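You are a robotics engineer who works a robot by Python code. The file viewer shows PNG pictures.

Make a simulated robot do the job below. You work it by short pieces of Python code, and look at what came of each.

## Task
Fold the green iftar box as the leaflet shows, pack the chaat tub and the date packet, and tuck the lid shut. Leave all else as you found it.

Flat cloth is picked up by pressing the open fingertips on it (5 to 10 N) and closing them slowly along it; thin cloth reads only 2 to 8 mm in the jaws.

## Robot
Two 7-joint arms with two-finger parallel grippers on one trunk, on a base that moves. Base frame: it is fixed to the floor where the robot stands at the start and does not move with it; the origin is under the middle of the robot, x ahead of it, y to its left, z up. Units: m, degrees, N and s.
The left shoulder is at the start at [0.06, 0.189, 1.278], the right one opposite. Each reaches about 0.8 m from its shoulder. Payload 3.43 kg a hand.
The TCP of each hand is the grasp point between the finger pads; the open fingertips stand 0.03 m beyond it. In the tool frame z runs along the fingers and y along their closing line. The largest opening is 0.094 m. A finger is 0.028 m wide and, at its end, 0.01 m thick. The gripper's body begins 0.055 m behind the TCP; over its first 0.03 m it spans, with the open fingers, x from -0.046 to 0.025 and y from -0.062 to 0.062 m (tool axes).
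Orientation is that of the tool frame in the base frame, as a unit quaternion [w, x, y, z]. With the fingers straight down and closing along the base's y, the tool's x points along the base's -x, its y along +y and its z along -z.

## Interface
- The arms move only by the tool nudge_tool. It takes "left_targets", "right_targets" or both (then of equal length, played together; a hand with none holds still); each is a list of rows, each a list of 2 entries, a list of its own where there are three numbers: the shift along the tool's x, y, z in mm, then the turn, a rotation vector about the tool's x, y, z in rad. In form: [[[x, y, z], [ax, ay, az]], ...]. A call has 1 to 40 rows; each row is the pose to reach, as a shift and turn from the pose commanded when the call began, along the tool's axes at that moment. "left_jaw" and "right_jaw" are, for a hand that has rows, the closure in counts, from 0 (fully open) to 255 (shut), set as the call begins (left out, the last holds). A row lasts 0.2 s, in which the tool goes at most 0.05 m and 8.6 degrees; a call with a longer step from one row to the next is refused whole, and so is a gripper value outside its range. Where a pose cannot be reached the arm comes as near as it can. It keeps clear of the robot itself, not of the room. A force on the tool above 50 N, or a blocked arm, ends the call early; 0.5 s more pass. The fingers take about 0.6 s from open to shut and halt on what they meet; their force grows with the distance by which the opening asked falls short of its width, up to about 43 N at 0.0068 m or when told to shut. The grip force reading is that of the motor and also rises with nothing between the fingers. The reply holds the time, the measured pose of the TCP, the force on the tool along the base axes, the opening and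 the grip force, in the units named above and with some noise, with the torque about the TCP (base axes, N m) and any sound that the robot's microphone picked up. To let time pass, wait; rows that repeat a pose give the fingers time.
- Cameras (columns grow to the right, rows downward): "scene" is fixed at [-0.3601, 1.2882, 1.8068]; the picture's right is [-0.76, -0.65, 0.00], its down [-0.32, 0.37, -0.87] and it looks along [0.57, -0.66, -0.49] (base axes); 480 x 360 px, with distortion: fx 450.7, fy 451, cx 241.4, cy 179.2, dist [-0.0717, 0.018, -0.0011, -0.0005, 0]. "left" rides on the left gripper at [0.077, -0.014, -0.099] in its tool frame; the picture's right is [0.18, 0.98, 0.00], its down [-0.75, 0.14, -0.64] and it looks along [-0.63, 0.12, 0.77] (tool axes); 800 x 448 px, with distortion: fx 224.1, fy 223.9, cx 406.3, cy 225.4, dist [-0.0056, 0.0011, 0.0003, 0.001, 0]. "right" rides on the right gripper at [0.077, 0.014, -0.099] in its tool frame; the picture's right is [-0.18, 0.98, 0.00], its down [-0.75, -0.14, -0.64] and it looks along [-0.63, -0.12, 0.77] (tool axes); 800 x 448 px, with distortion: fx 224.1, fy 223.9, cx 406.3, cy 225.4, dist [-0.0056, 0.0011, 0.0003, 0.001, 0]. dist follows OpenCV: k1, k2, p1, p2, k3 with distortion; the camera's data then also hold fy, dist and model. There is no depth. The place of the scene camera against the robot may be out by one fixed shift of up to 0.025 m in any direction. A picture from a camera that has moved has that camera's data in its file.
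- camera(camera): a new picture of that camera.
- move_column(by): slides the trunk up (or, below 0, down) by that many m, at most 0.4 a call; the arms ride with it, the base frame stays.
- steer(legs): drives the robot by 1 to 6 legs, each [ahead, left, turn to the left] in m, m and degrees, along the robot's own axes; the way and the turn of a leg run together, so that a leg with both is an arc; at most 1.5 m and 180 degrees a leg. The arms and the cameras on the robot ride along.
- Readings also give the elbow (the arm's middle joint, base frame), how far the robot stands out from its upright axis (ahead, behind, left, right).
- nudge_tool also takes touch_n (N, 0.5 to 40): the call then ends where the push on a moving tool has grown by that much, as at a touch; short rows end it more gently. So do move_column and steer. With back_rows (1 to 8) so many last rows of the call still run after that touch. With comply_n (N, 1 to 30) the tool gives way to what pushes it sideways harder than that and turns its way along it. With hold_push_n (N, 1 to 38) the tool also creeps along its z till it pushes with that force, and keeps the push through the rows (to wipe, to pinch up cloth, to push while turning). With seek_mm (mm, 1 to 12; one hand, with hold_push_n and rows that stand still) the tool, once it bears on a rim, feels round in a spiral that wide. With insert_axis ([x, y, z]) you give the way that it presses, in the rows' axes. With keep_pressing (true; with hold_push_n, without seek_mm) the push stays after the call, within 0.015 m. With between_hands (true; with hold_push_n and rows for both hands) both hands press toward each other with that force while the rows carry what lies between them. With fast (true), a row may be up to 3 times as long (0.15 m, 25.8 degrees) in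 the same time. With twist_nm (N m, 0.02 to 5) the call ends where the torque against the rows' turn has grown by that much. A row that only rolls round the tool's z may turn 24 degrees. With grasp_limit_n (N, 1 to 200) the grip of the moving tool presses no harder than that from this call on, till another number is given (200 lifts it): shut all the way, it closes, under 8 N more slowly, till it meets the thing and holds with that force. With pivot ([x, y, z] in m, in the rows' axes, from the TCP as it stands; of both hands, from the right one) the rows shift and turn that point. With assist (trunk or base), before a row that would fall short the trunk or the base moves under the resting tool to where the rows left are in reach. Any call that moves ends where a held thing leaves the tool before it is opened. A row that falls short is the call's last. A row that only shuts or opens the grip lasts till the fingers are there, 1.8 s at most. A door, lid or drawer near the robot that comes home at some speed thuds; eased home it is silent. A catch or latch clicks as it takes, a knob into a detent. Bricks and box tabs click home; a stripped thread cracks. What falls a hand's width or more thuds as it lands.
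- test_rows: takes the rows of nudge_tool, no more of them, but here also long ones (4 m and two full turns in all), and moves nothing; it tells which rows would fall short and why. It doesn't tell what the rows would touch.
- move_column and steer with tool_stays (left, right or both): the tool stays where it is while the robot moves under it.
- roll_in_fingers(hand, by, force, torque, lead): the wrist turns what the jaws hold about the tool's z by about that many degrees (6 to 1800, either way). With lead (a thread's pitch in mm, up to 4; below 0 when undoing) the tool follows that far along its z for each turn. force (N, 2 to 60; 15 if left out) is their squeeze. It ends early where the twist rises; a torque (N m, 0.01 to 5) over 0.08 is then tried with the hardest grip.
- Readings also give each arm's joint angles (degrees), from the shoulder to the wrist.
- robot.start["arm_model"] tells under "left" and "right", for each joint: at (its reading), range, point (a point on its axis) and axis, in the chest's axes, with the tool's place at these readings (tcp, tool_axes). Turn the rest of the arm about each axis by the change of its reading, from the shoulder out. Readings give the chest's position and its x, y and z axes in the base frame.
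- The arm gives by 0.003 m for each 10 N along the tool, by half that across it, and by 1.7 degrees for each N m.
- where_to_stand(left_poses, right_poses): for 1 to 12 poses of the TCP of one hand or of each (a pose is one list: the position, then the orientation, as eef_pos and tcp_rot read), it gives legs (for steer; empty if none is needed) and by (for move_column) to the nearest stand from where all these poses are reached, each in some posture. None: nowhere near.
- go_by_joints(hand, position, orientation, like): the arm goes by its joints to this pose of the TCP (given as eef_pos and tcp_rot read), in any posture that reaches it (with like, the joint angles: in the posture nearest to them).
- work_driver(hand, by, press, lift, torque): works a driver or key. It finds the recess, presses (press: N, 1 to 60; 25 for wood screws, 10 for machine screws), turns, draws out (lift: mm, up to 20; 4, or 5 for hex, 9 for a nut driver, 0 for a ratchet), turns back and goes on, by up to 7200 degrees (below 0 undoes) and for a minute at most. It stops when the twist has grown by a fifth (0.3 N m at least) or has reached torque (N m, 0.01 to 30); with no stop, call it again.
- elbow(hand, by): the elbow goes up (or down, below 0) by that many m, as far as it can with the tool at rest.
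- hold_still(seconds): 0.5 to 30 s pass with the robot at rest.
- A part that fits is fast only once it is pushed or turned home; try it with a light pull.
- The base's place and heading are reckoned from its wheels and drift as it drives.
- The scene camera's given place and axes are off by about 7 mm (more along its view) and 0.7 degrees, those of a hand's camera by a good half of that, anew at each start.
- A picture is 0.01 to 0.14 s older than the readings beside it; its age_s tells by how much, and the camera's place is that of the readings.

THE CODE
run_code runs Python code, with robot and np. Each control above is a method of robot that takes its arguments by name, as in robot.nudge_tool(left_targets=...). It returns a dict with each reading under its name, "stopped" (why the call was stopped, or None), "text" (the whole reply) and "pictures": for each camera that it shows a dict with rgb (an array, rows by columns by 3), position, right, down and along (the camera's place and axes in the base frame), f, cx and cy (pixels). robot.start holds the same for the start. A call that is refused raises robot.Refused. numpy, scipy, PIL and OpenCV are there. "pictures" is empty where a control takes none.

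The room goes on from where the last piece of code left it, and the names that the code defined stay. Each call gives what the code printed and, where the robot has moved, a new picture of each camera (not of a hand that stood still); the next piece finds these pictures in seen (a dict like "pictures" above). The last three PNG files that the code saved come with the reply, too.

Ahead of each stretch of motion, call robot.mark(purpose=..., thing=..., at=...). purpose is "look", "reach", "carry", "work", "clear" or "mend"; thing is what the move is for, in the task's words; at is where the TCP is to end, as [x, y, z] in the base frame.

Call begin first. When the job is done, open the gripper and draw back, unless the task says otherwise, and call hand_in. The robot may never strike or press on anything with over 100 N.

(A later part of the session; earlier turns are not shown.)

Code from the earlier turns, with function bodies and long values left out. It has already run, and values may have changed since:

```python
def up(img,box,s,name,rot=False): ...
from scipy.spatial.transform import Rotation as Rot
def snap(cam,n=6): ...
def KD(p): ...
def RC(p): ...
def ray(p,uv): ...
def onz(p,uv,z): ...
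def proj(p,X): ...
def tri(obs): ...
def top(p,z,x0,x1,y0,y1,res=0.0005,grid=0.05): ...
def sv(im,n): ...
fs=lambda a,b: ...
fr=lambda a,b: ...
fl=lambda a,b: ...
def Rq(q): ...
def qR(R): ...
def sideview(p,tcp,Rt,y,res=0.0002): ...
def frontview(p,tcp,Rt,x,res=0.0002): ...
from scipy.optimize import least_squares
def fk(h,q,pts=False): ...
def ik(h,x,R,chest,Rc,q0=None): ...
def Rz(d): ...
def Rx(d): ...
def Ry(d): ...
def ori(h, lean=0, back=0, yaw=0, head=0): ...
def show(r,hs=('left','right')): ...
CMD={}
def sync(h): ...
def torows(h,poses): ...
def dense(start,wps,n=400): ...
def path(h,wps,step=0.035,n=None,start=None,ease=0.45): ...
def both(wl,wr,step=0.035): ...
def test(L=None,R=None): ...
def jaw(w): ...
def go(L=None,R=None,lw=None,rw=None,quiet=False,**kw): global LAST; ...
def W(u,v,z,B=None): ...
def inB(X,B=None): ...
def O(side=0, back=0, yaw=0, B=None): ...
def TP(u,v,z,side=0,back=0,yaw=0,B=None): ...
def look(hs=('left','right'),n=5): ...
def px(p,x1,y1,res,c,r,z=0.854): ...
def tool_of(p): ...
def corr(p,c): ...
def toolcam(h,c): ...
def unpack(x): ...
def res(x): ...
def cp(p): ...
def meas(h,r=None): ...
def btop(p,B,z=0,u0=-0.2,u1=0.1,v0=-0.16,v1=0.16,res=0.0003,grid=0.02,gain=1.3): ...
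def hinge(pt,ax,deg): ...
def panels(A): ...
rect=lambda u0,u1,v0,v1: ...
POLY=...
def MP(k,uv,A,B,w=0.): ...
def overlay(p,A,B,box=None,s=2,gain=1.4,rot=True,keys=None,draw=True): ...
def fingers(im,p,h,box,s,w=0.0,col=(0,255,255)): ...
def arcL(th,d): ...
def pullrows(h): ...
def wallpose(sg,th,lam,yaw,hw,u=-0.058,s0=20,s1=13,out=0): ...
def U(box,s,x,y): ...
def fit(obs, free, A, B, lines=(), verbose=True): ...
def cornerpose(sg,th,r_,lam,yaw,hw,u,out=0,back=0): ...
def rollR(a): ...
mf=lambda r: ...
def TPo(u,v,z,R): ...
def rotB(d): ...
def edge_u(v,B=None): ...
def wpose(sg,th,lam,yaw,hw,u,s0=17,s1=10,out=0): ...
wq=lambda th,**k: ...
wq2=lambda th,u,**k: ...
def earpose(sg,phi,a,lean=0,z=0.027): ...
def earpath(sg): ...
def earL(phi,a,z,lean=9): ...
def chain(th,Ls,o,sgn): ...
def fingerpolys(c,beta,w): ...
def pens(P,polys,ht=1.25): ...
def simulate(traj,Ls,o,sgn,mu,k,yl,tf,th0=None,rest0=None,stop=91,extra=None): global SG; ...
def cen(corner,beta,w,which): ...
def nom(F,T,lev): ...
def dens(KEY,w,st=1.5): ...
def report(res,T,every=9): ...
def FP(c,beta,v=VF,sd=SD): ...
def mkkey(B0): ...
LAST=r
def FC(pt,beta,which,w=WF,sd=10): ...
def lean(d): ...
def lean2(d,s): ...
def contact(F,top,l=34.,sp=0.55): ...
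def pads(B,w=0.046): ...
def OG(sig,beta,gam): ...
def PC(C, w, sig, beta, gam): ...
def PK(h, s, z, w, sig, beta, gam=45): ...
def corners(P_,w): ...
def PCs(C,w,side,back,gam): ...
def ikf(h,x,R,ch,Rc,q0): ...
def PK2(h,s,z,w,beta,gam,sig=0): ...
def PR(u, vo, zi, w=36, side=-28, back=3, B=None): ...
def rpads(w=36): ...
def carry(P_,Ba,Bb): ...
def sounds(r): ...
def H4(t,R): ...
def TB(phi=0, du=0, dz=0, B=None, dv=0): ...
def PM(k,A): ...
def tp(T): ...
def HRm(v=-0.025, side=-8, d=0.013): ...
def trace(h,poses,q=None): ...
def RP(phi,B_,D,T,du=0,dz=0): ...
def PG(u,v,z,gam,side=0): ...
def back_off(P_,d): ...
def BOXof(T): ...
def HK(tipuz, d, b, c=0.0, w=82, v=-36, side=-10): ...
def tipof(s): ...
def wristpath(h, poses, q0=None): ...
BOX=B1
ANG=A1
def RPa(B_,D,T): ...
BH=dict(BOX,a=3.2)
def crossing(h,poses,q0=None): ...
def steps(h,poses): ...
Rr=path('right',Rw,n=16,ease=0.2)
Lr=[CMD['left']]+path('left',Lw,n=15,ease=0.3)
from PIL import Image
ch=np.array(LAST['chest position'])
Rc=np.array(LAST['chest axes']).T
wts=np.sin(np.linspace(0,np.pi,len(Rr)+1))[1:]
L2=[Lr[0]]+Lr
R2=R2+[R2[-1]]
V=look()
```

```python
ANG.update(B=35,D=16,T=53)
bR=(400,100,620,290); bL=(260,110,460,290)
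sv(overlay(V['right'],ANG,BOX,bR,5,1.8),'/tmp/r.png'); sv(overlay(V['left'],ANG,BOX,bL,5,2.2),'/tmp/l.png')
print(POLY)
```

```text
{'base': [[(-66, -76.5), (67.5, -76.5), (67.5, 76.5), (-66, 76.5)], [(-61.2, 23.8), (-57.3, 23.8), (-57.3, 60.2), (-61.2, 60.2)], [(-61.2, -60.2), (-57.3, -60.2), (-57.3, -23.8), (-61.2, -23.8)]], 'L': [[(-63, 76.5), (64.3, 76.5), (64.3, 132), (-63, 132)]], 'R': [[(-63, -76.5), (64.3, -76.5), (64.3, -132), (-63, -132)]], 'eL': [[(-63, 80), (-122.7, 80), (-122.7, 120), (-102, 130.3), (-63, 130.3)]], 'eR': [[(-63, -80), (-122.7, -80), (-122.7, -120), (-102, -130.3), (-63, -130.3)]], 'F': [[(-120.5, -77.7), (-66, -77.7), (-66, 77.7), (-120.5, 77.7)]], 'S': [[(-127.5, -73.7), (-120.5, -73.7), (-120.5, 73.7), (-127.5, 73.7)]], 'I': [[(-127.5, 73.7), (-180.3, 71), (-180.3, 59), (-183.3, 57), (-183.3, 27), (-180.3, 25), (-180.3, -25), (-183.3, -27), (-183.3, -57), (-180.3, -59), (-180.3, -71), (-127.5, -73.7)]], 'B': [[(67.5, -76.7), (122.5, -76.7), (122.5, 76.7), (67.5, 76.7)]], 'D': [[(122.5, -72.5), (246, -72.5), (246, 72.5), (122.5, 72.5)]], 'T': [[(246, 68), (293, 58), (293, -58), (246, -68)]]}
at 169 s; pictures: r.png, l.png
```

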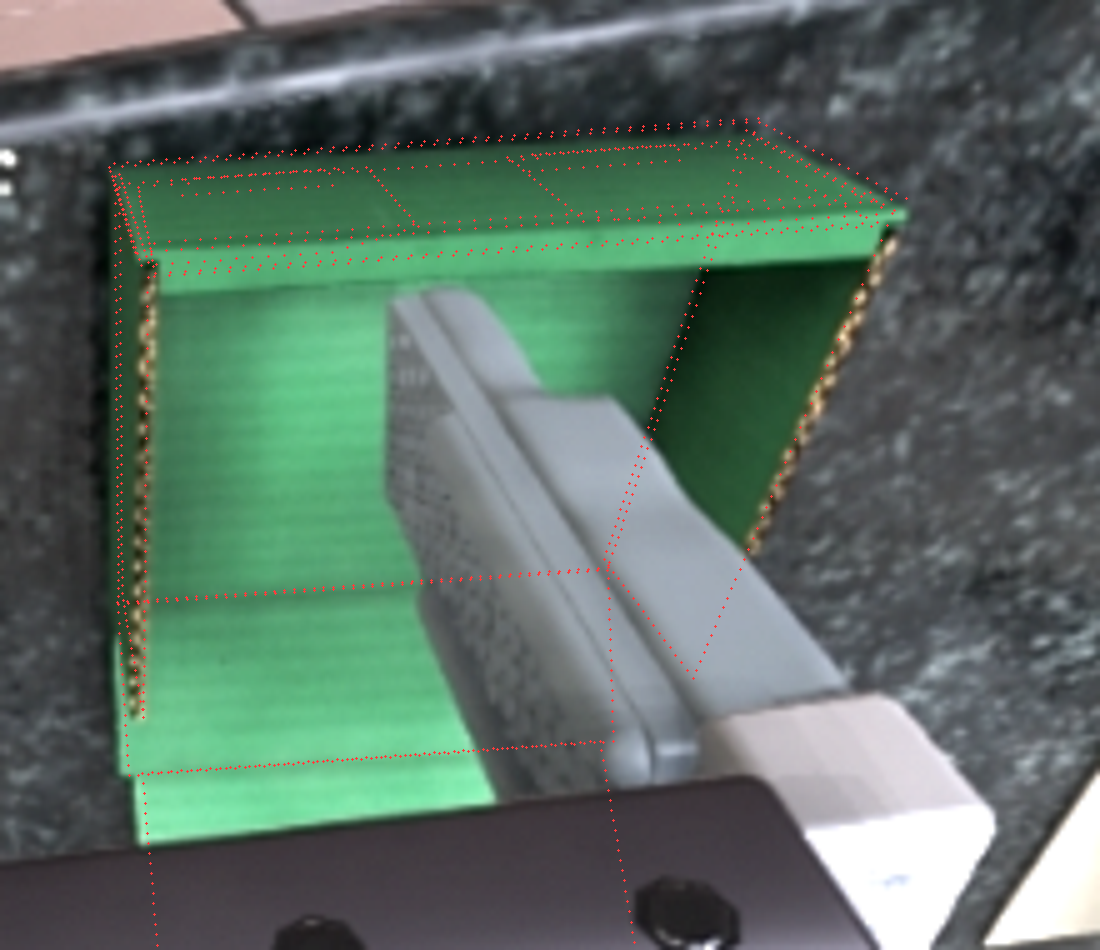

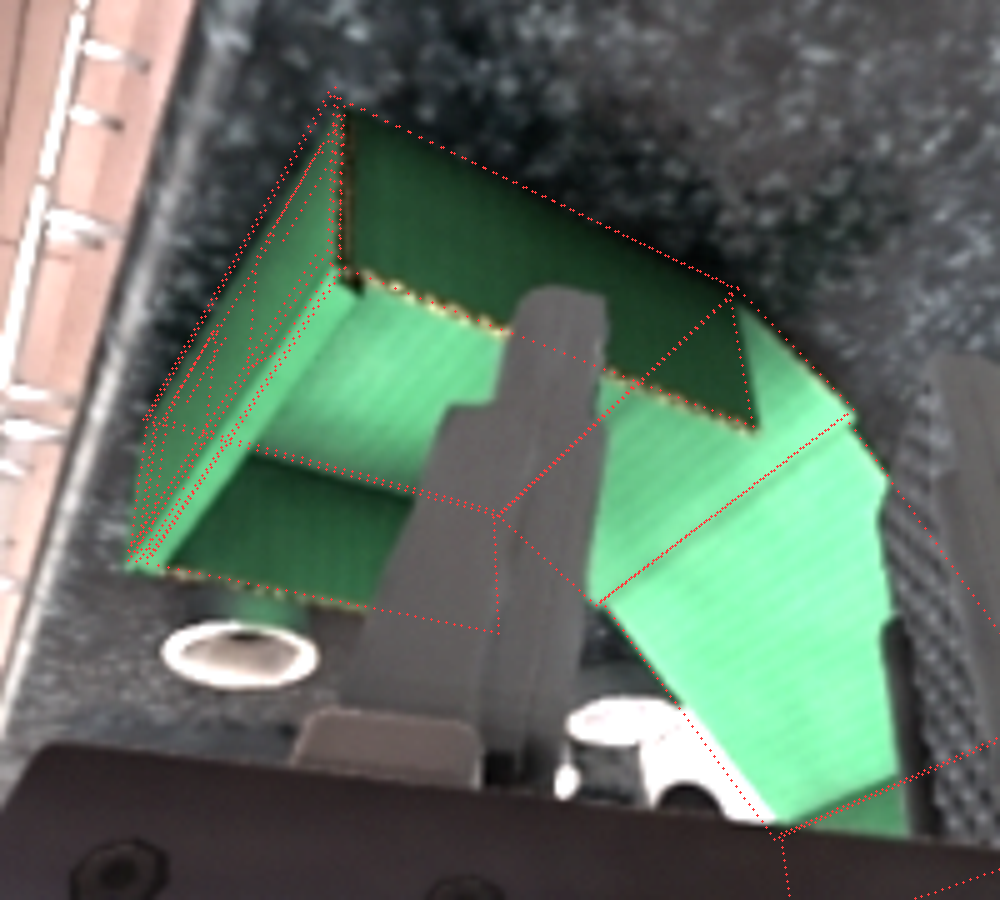

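```python
def quat(R):
    q=Rot.from_matrix(R).as_quat(); return [float(q[3]),float(q[0]),float(q[1]),float(q[2])]
PL=np.array([0.42,0.0,1.07]); RL=O(0,12,0,BH)
q,e=ikf('left',PL,RL,ch,Rc,np.array([3,30,30,95,0,15,-5.])); print(q.round(),e)
# where would things be relative to the robot after the drive
h=np.radians(3.1); fw=np.array([np.cos(h),np.sin(h)]); lf=np.array([-np.sin(h),np.cos(h)])
for leg in ([0.125,0.57],[0.10,0.60],[0.10,0.57]):
    c=np.array([-0.047,-0.2469])+fw*leg[0]+lf*leg[1]
    n=np.array([np.cos(np.radians(3.5)),np.sin(np.radians(3.5))])
    print(leg,c.round(3),'edge dist',((np.array([0.3997,-0.259])-c)@n).round(3),'tub',((np.array([0.683,0.568])-c)@np.c_[fw,lf]).round(3),'dates',((np.array([0.486,0.2865])-c)@np.c_[fw,lf]).round(3))
```

```text
[ 5. 27. 30. 96.  4. 15. -9.] 0.0008167375304228199
[0.125, 0.57] [0.047 0.329] edge dist 0.316 tub [0.648 0.204] dates [ 0.436 -0.066]
[0.1, 0.6] [0.02  0.358] edge dist 0.341 tub [0.673 0.174] dates [ 0.461 -0.096]
[0.1, 0.57] [0.022 0.328] edge dist 0.341 tub [0.673 0.204] dates [ 0.461 -0.066]
at 169 s; pictures: none, as the robot has not moved
```

```python
robot.mark(purpose='reach',thing='chaat tub',at=[0.514,0.576,1.07])
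r=robot.go_by_joints(hand='left',position=PL.tolist(),orientation=quat(RL),like=q.tolist()); LAST=r; print(r['text'])
```

```text
clock: 171.8
left_eef_pos: [0.4191, 0.0004, 1.0694]
left_tcp_rot: [0.105, -0.027, 0.994, 0.002]
left_force: [0.0, -0.1, -1.2]
left_wrist_torque: [0.01, 0.01, -0.01]
left_gripper_width: 0.0401
left_grip_force: 0.0
left_joint angles: [4.6, 31.1, 20.3, 103.0, 4.0, 13.6, -8.5]
left_elbow: [0.2303, -0.0226, 1.5016]
right_eef_pos: [0.4118, -0.3404, 1.0402]
right_tcp_rot: [0.0, -0.05, 0.999, 0.021]
right_force: [-0.3, 0.3, 0.7]
right_wrist_torque: [0.02, -0.01, -0.02]
right_gripper_width: 0.0941
right_grip_force: 0.1
right_joint angles: [-8.6, 16.8, 60.2, 67.5, 4.3, 35.0, 2.7]
right_elbow: [0.2297, -0.3877, 1.4471]
trunk travel left (down, up): [-0.867, 0.123]
robot x, y, heading: [-0.047, -0.2469, 3.1]
stands out: [0.512, 0.247, 0.268, 0.264]
chest position: [-0.0445, -0.2469, 1.292]
chest axes: [[0.9983, 0.0584, -0.0018], [-0.0584, 0.9983, -0.0003], [0.0018, 0.0004, 1.0]]
at 172 s; pictures: scene, left
```

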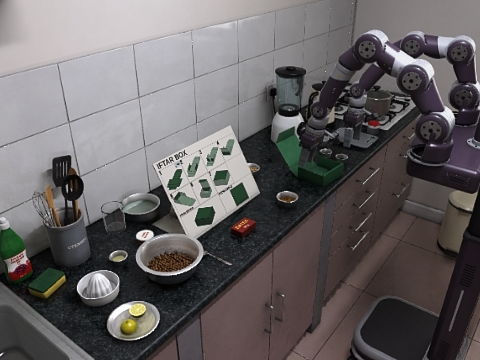

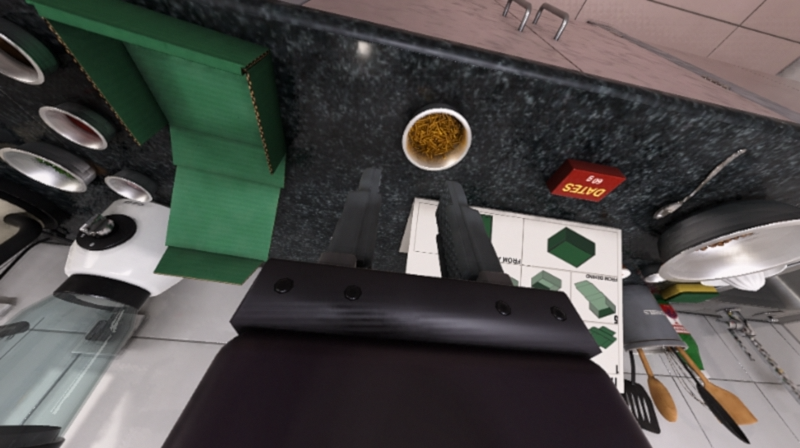

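```python
V0=look()
robot.mark(purpose='reach',thing='chaat tub',at=[0.514,0.576,1.07])
r=robot.steer(legs=[[0.12,0.57,0]]); LAST=r; print(r['text'])
sync('left'); sync('right'); V=look(); ps=snap('scene',8)
Image.fromarray(V['left']['rgb']).rotate(180).resize((1600,896),Image.LANCZOS).save('/tmp/l.png')
Image.fromarray(V['right']['rgb']).rotate(180).resize((1600,896),Image.LANCZOS).save('/tmp/r.png')
```

```text
clock: 175.2
left_eef_pos: [0.5142, 0.5574, 1.0694]
left_tcp_rot: [0.104, -0.018, 0.994, 0.003]
left_force: [-0.6, -0.2, 0.3]
left_wrist_torque: [-0.05, -0.04, 0.02]
left_gripper_width: 0.0401
left_grip_force: 0.0
left_joint angles: [4.5, 31.1, 20.3, 103.1, 3.8, 13.6, -8.2]
left_elbow: [0.3211, 0.5394, 1.5023]
right_eef_pos: [0.4987, 0.2186, 1.0409]
right_tcp_rot: [-0.001, -0.041, 0.999, 0.024]
right_force: [-0.7, -0.5, -0.3]
right_wrist_torque: [0.01, 0.02, 0.01]
right_gripper_width: 0.0941
right_grip_force: 0.0
right_joint angles: [-8.5, 16.7, 60.3, 67.6, 4.6, 35.0, 2.3]
right_elbow: [0.3159, 0.1739, 1.445]
trunk travel left (down, up): [-0.865, 0.125]
robot x, y, heading: [0.0449, 0.3235, 2.1]
stands out: [0.512, 0.236, 0.265, 0.265]
chest position: [0.045, 0.3211, 1.2918]
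chest axes: [[0.9992, 0.0395, -0.0016], [-0.0395, 0.9992, 0.0011], [0.0017, -0.0011, 1.0]]
at 175 s; pictures: scene, right, left, l.png, r.png
```

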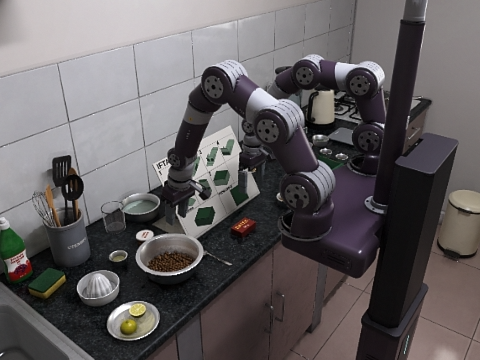

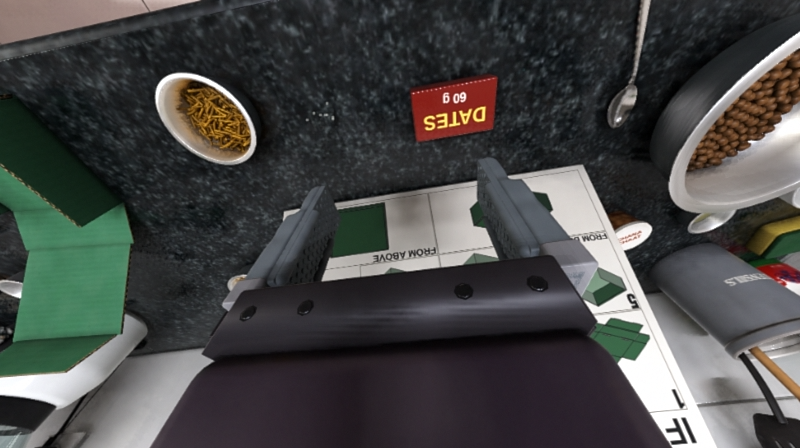

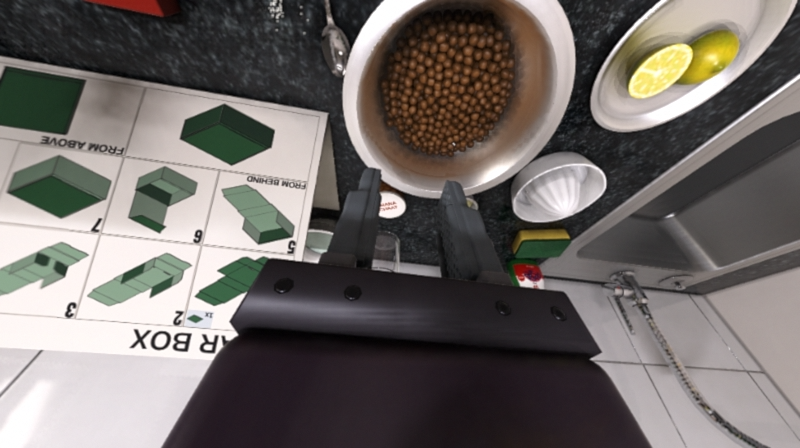

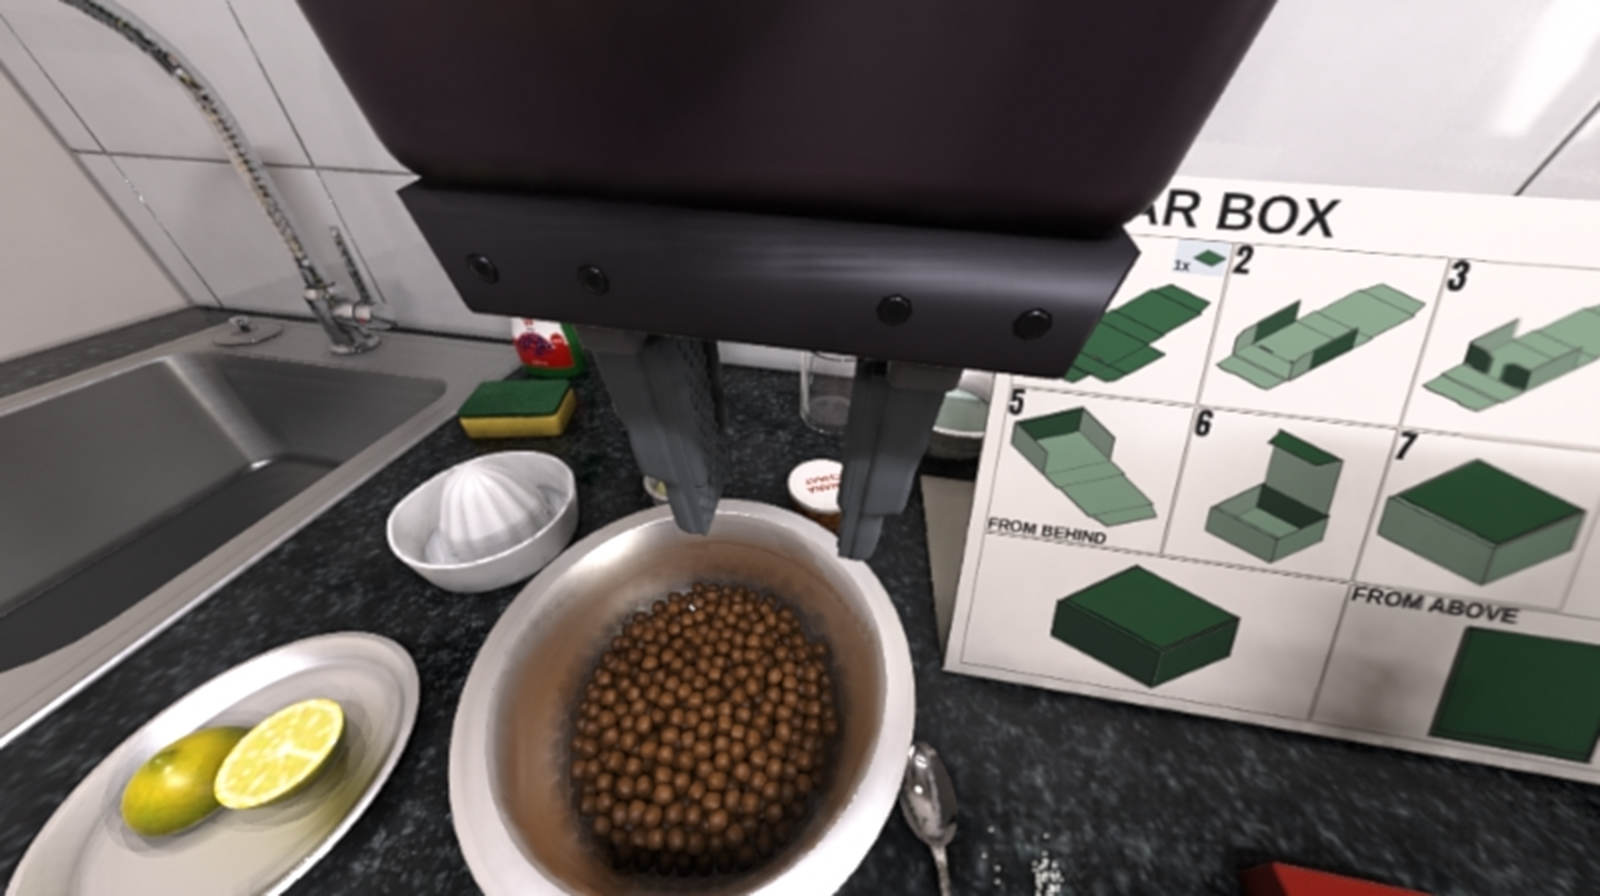

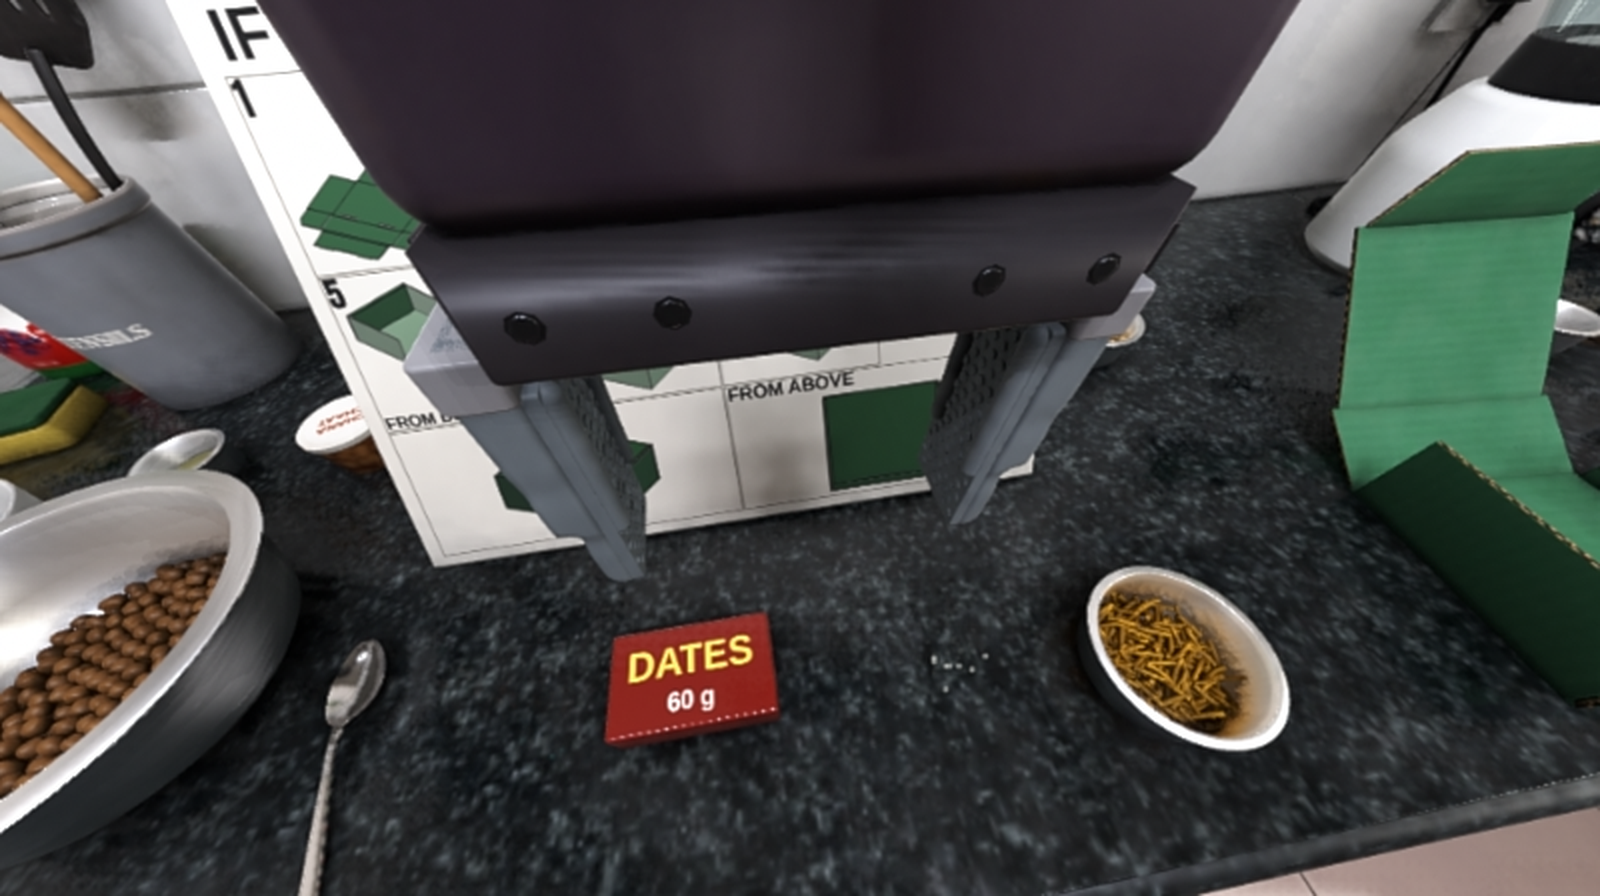

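```python
bd=(400,60,510,155); bt=(600,200,665,260); btl=(365,178,420,230)
up(V['right']['rgb'],bd,10,'/tmp/a.png'); up(V['right']['rgb'],bt,14,'/tmp/b.png'); up(V['left']['rgb'],btl,16,'/tmp/c.png')
```

```text
at 175 s; pictures: a.png, b.png, c.png
```

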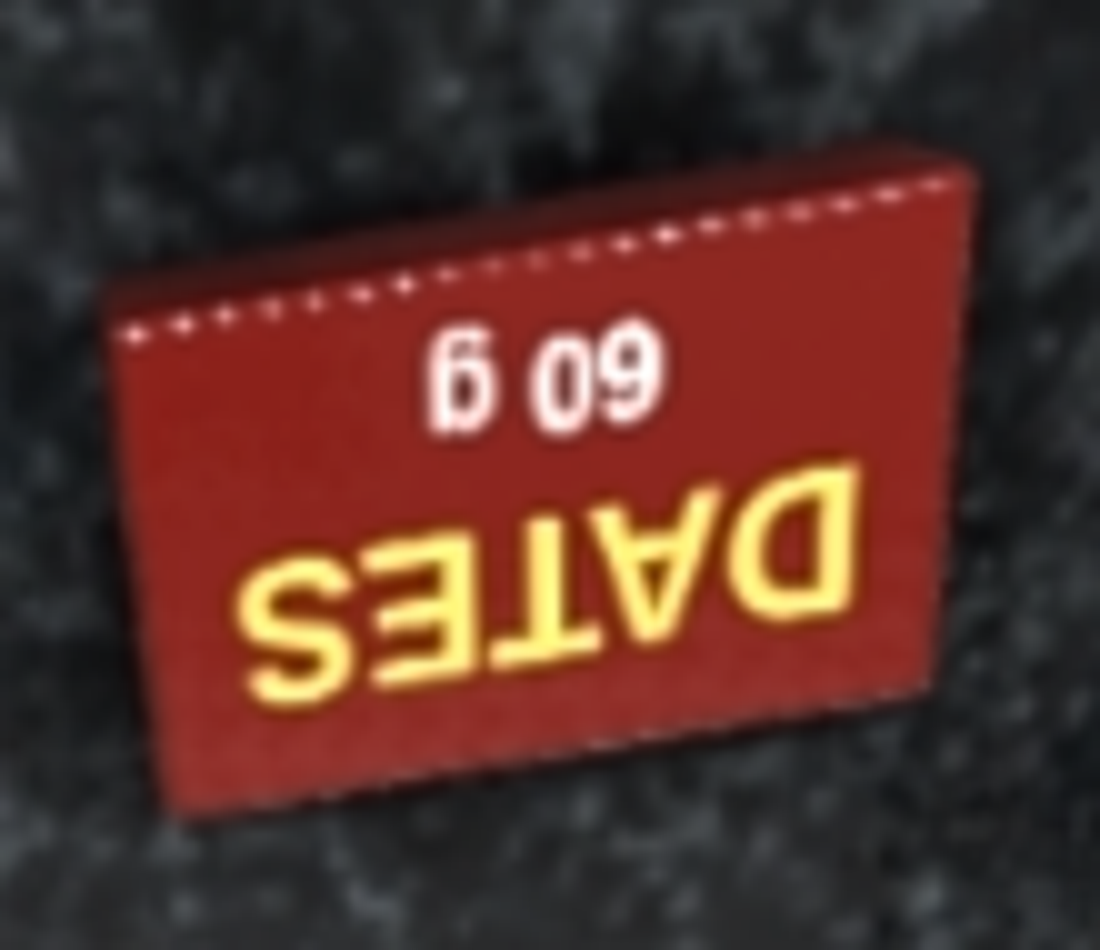

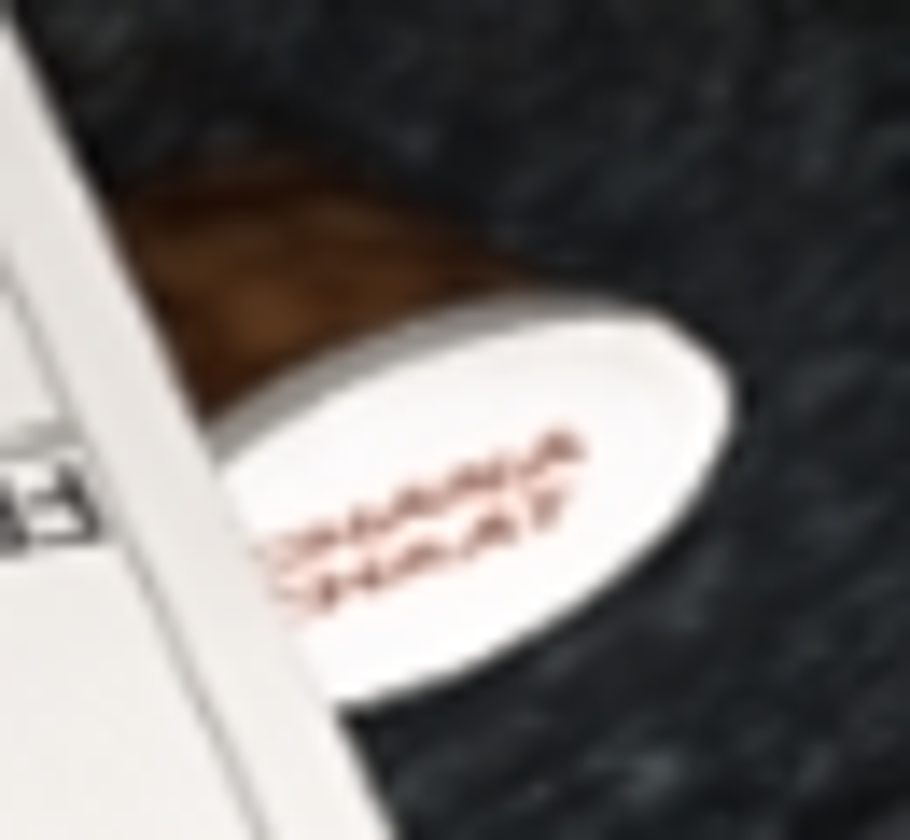

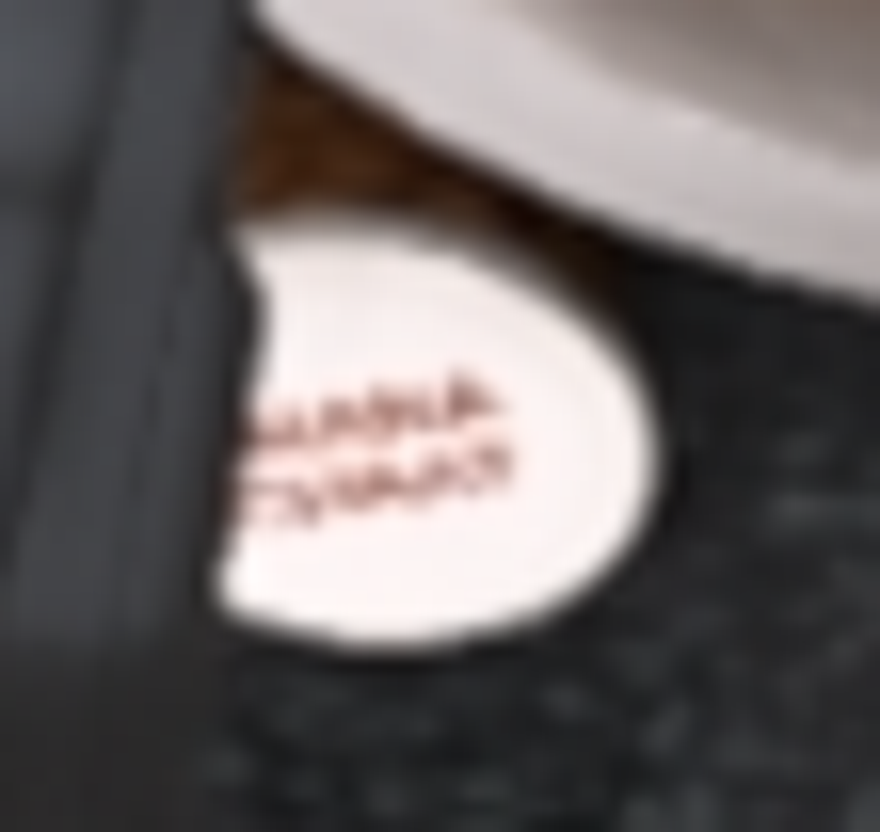

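```python
pr=cp(V['right']); pl=cp(V['left'])
D_=onz(pr,[U(bd,10,*p) for p in [(103,330),(975,170),(937,695),(168,822)]],0.8865)
print(D_.round(4),D_.mean(0).round(4),[np.linalg.norm(D_[i]-D_[(i+1)%4]).round(4) for i in range(4)],np.degrees(np.arctan2(*(D_[1]-D_[0]+D_[2]-D_[3])[[1,0]])))
ptsR=[U(bt,14,*p) for p in [(222,470),(330,392),(450,337),(570,318),(660,322),(722,370),(731,420),(690,510),(600,592),(480,665),(370,703)]]
ptsL=[U(btl,16,*p) for p in [(250,235),(350,225),(450,250),(550,305),(620,370),(657,460),(630,545),(550,610),(400,652),(290,638),(222,600)]]
def f(x):
    o=[]
    for p,pt in ((pr,ptsR),(pl,ptsL)):
        X=onz(p,pt,x[2]); o+=list((np.linalg.norm(X[:,:2]-x[:2],axis=1)-x[3])*1000)
    return o
s=least_squares(f,[0.683,0.568,0.907,0.031]); print(s.x.round(4),np.round(s.fun,1)); TUB=s.x
sv(np.clip(top(pl,TUB[2],0.38,0.95,0.3,0.85,0.0006)*1.3,0,255).astype(np.uint8),'/tmp/a.png')
# leaflet left edge
print(tri([(pr,(583,165)),(pl,(327,113))]))
```

```text
[[0.4635 0.2355 0.8865]
 [0.459  0.3206 0.8865]
 [0.5084 0.3241 0.8865]
 [0.5125 0.2385 0.8865]] [0.4858 0.2797 0.8865] [np.float64(0.0853), np.float64(0.0495), np.float64(0.0858), np.float64(0.0491)] 92.86551705829177
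[0.6932 0.554  0.9018 0.0312] [-1.3  0.6  1.7  0.9  1.   0.3  0.3  0.5 -0.2 -0.6 -2.1 -0.5  0.1 -0.9
 -1.7 -1.2 -0.1  0.4  0.7  2.1  1.4 -1.3]
(array([0.57416792, 0.45775588, 0.87157668]), [0.0004, 0.0004])
at 175 s; pictures: a.png
```

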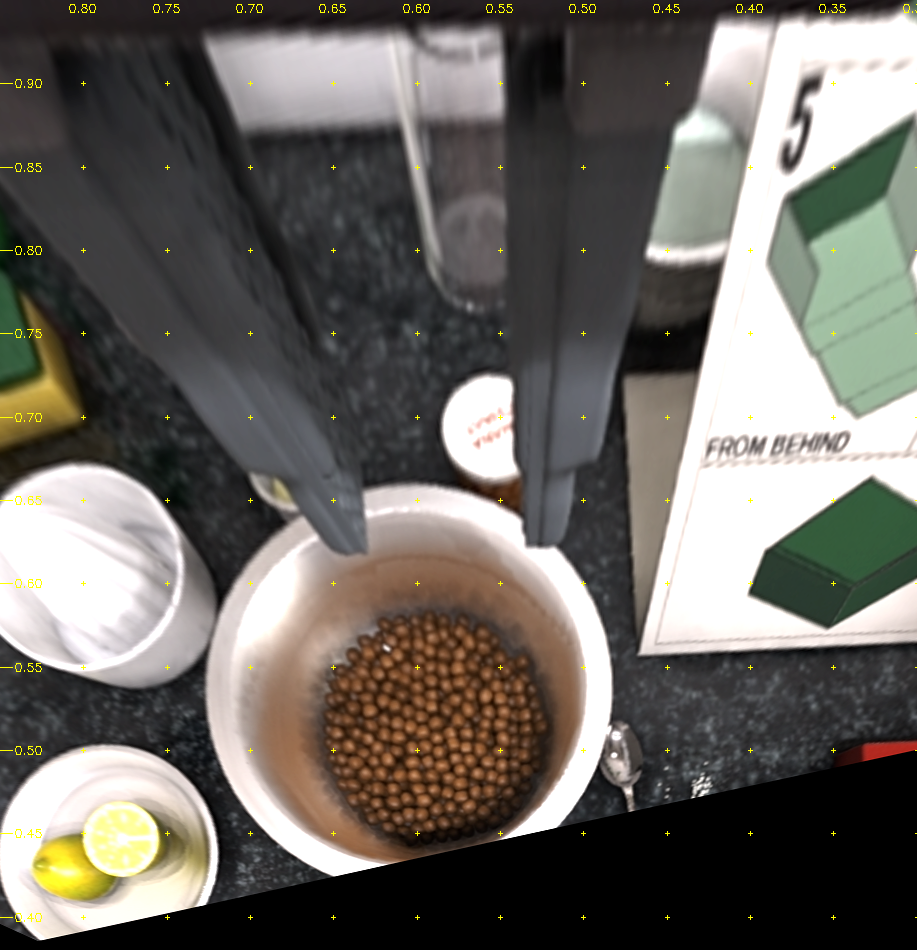

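```python
ch=np.array(LAST['chest position']); Rc=np.array(LAST['chest axes']).T
def OH(side,back,yaw,a): return O(side,back,yaw,{'a':a})
RT=OH(0,10,0,2.0); RDt=OH(0,0,0,3.0)
GT=np.array([0.693,0.555,0.8815])-RT[:,2]*0.03+[0.002,0,0]; GD=np.array([0.4858,0.2797,0.8665+0.03])
print(GT,GD)
preT=GT-RT[:,2]*0.075; preD=GD+[0,0,0.06]
L,R=both([(np.array([0.64,0.56,1.05]),RT),(preT,RT)],[(GD+[0.003,-0.012,0.10],RDt),(preD,RDt)],0.03)
print(len(L),steps('left',L),steps('right',R))
test(L+[(GT,RT)],R+[(GD,RDt)])
trace('left',L[1::2]+[(GT,RT)]); trace('right',R[1::2]+[(GD,RDt)])
print(wristpath('left',L+[(GT,RT)]))
```

```text
[0.68979373 0.55481819 0.91104423] [0.4858 0.2797 0.8965]
9 (np.float64(0.028), np.float64(0.5)) (np.float64(0.015), np.float64(0.7))
every row is in reach
left [0.551 0.558 1.071] [ 0.2   0.01 -0.98] [ 4. 37. 17. 94.  2. 20. -7.] 0.0
left [0.602 0.56  1.063] [ 0.19  0.01 -0.98] [ 4. 47. 12. 81.  2. 29. -5.] 0.0
left [0.651 0.56  1.04 ] [ 0.17  0.01 -0.98] [ 3. 61.  6. 65.  1. 38. -4.] 0.0
left [0.672 0.556 1.   ] [ 0.17  0.01 -0.98] [ 2. 72.  4. 55.  1. 40. -3.] 0.0
left [0.69  0.555 0.911] [ 0.17  0.01 -0.98] [ 2. 97. -5. 32.  1. 46. -3.] 0.0
right [0.495 0.236 1.032] [-0.    0.03 -1.  ] [-12.  19.  60.  67.   3.  34.   7.] 0.0
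right [0.491 0.256 1.014] [-0.    0.02 -1.  ] [-15.  22.  60.  65.   1.  33.  13.] 0.0
right [0.488 0.271 0.988] [ 0.  0. -1.] [-18.  27.  60.  62.  -0.  31.  17.] 0.0
right [0.486 0.278 0.965] [ 0.  0. -1.] [-19.  31.  61.  59.  -0.  29.  18.] 0.0
right [0.486 0.28  0.897] [ 0.  0. -1.] [-19.  45.  59.  51.  -0.  25.  19.] 0.0
[(16.2, 0.4), (19.6, 0.3), (23.8, 0.3), (28.5, 0.3), (33.5, 0.3), (37.5, 0.2), (38.9, 0.2), (39.7, 0.1), (40.3, 0.1), (46.2, 0.1)]
at 175 s; pictures: scene
```

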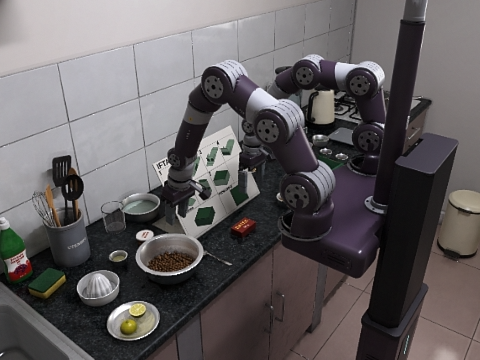

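```python
robot.mark(purpose='reach',thing='chaat tub and date packet',at=GT.round(3).tolist())
r=go(L,R,lw=0.088,rw=0.094)
V1=look()
up(V1['left']['rgb'],(280,100,540,290),5,'/tmp/a.png'); up(V1['right']['rgb'],(280,90,540,280),5,'/tmp/b.png')
```

```text
t 177.7 stopped: None
left [0.6753, 0.5583, 0.9821] F [-0.3, 0.0, 0.1] T [0.0, -0.01, -0.02] w 0.0883 g 0.0 q [2.3, 73.7, 4.5, 52.4, 0.7, 39.3, -2.9]
right [0.4852, 0.2808, 0.9552] F [-0.7, 0.0, 0.5] T [0.02, 0.04, -0.02] w 0.0941 g 0.0 q [-19.0, 32.7, 60.3, 59.2, -0.1, 27.7, 18.1]
  err mm [-1.2  1.1 -1.7] deg [ 0.  -0.1  0.2]
  err mm [-0.3  1.6 -0.1] deg [-0.   0.1  0.2]
  >> left joints allow a turn about the tool's z of: [170.0, -170.0]
  >> right joints allow a turn about the tool's z of: [150.0, -190.0]
at 178 s; pictures: scene, right, left, a.png, b.png
```

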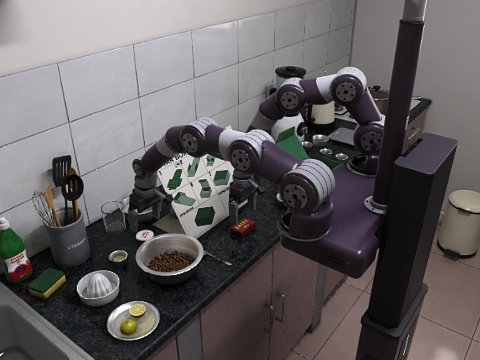

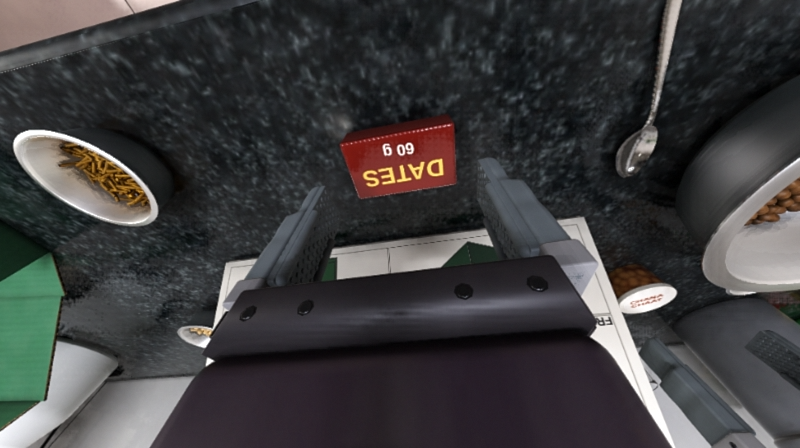

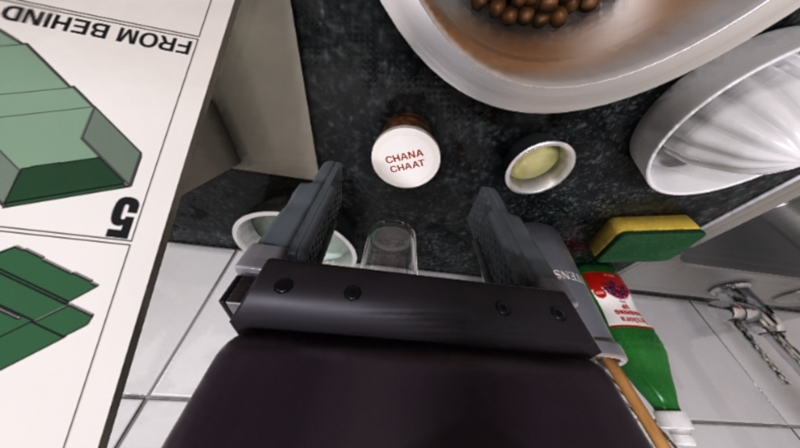

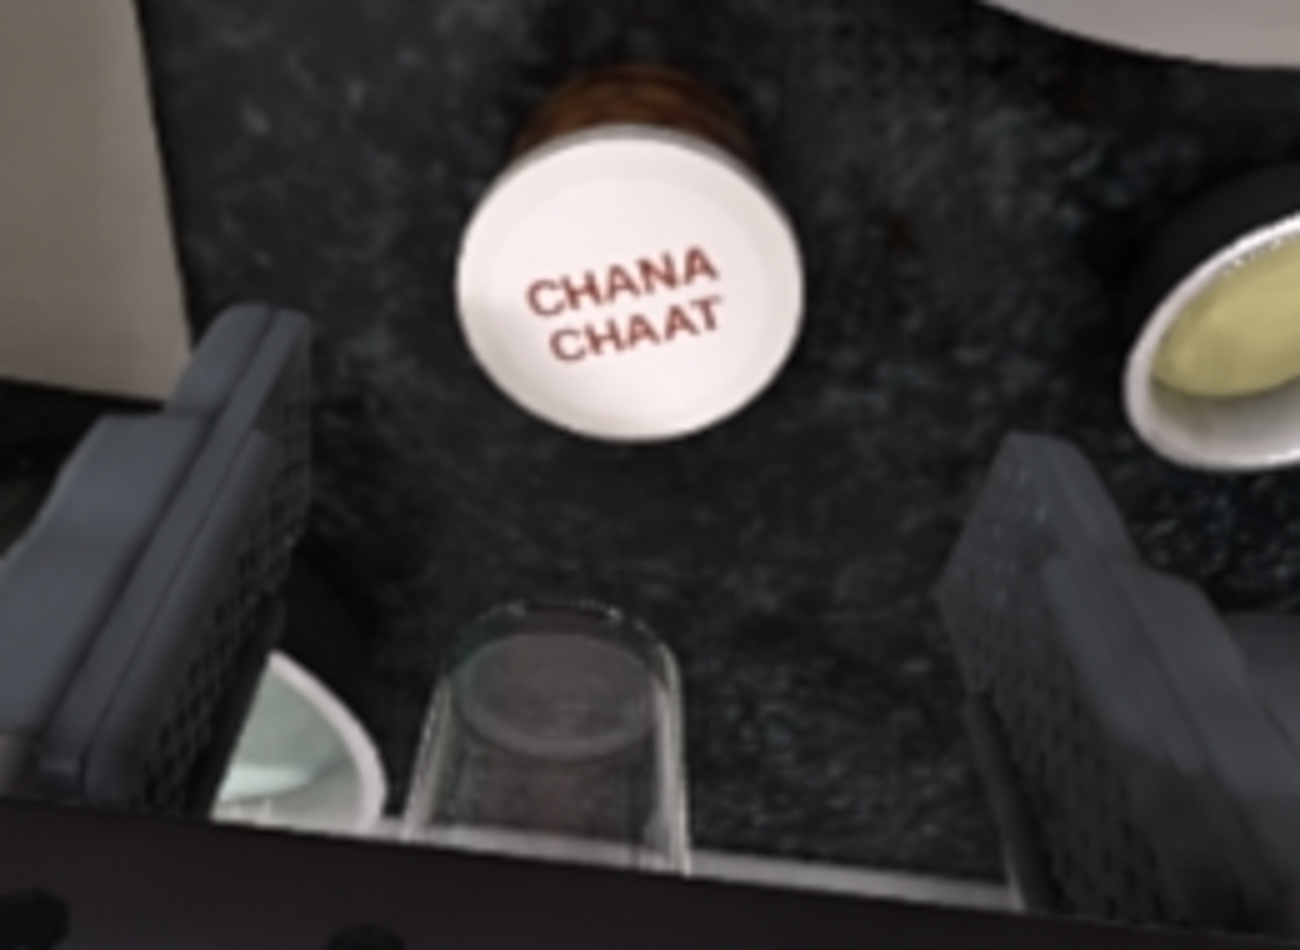

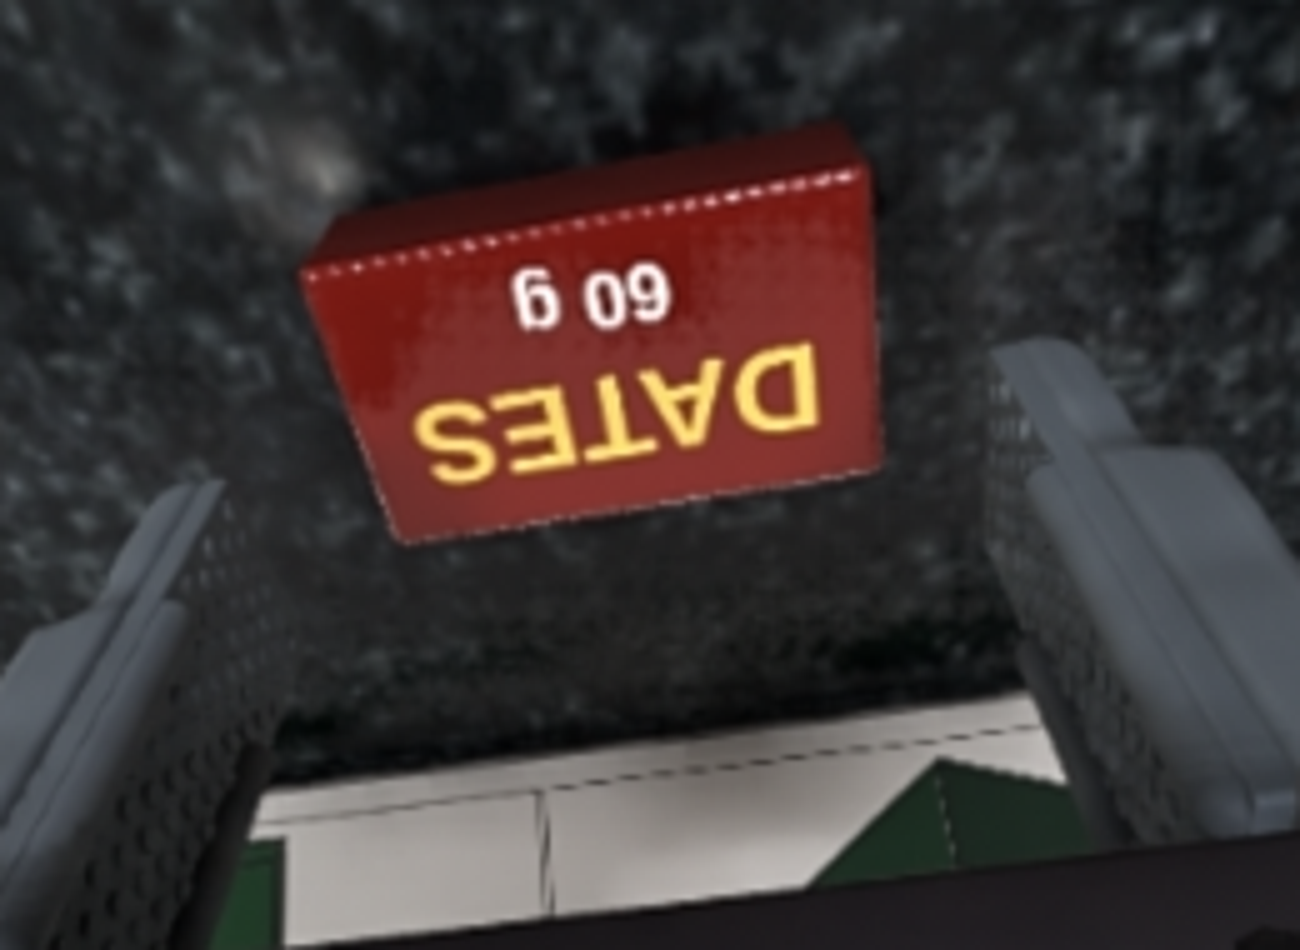

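```python
pl1=cp(V1['left']); pr1=cp(V1['right']); b1=(280,100,540,290); b2=(280,90,540,280)
ptsL1=[U(b1,5,*p) for p in [(456,290),(478,212),(540,157),(632,136),(720,157),(782,215),(804,290),(783,360),(720,417),(632,441),(540,416),(478,358)]]
def f(x):
    o=[]
    for p,pt,wt in ((pr,ptsR,0.4),(pl,ptsL,0.5),(pl1,ptsL1,1)):
        X=onz(p,pt,x[2]); o+=list((np.linalg.norm(X[:,:2]-x[:2],axis=1)-x[3])*1000*wt)
    return o
s=least_squares(f,[0.683,0.568,0.907,0.031]); print(s.x.round(4),np.round(s.fun,1)); TUB=s.x
c0=[U(bd,10,*p) for p in [(103,330),(975,170),(937,695),(168,822)]]; c1=[U(b2,5,*p) for p in [(299,275),(869,168),(883,469),(400,546)]]
for a,b in zip(c0,c1): print(tri([(pr,a),(pr1,b)]))
D_=onz(pr1,c1,0.8865); print(D_.round(4),D_.mean(0).round(4),[np.linalg.norm(D_[i]-D_[(i+1)%4]).round(4) for i in range(4)],np.degrees(np.arctan2(*(D_[1]-D_[0]+D_[2]-D_[3])[[1,0]])))
print(meas('right')[0],meas('left')[0], CMD['right'][0])
im=overlay(V1['right'],ANG,BOX,b2,5,1.3,draw=False); fingers(im,V1['right'],'right',np.array(b2),5,0.094); sv(im,'/tmp/a.png')
```

```text
[0.6939 0.5542 0.9014 0.0302] [-0.1  0.7  1.2  0.9  1.   0.7  0.7  0.7  0.4  0.1 -0.5  0.5  0.8  0.3
 -0.2 -0.   0.4  0.6  0.7  1.3  1.1 -0.3 -0.2 -0.4 -0.5 -0.5 -0.2 -0.6
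 -0.7 -0.9 -0.8  0.3 -0.  -0.2]
(array([0.46386982, 0.23564643, 0.88758182]), [0.0006, 0.0006])
(array([0.45878647, 0.31940025, 0.89037975]), [0.0004, 0.0004])
(array([0.50700371, 0.32250299, 0.89017329]), [0.0002, 0.0002])
(array([0.51221545, 0.23860937, 0.88827525]), [0.0004, 0.0004])
[[0.4648 0.2355 0.8865]
 [0.4603 0.3203 0.8865]
 [0.509  0.323  0.8865]
 [0.5137 0.2382 0.8865]] [0.4869 0.2792 0.8865] [np.float64(0.0849), np.float64(0.0488), np.float64(0.0849), np.float64(0.049)] 93.13227840616885
[0.48554663 0.28129526 0.95644413] [0.67557276 0.55549804 0.98315601] [0.4858 0.2797 0.9565]
at 178 s; pictures: a.png
```

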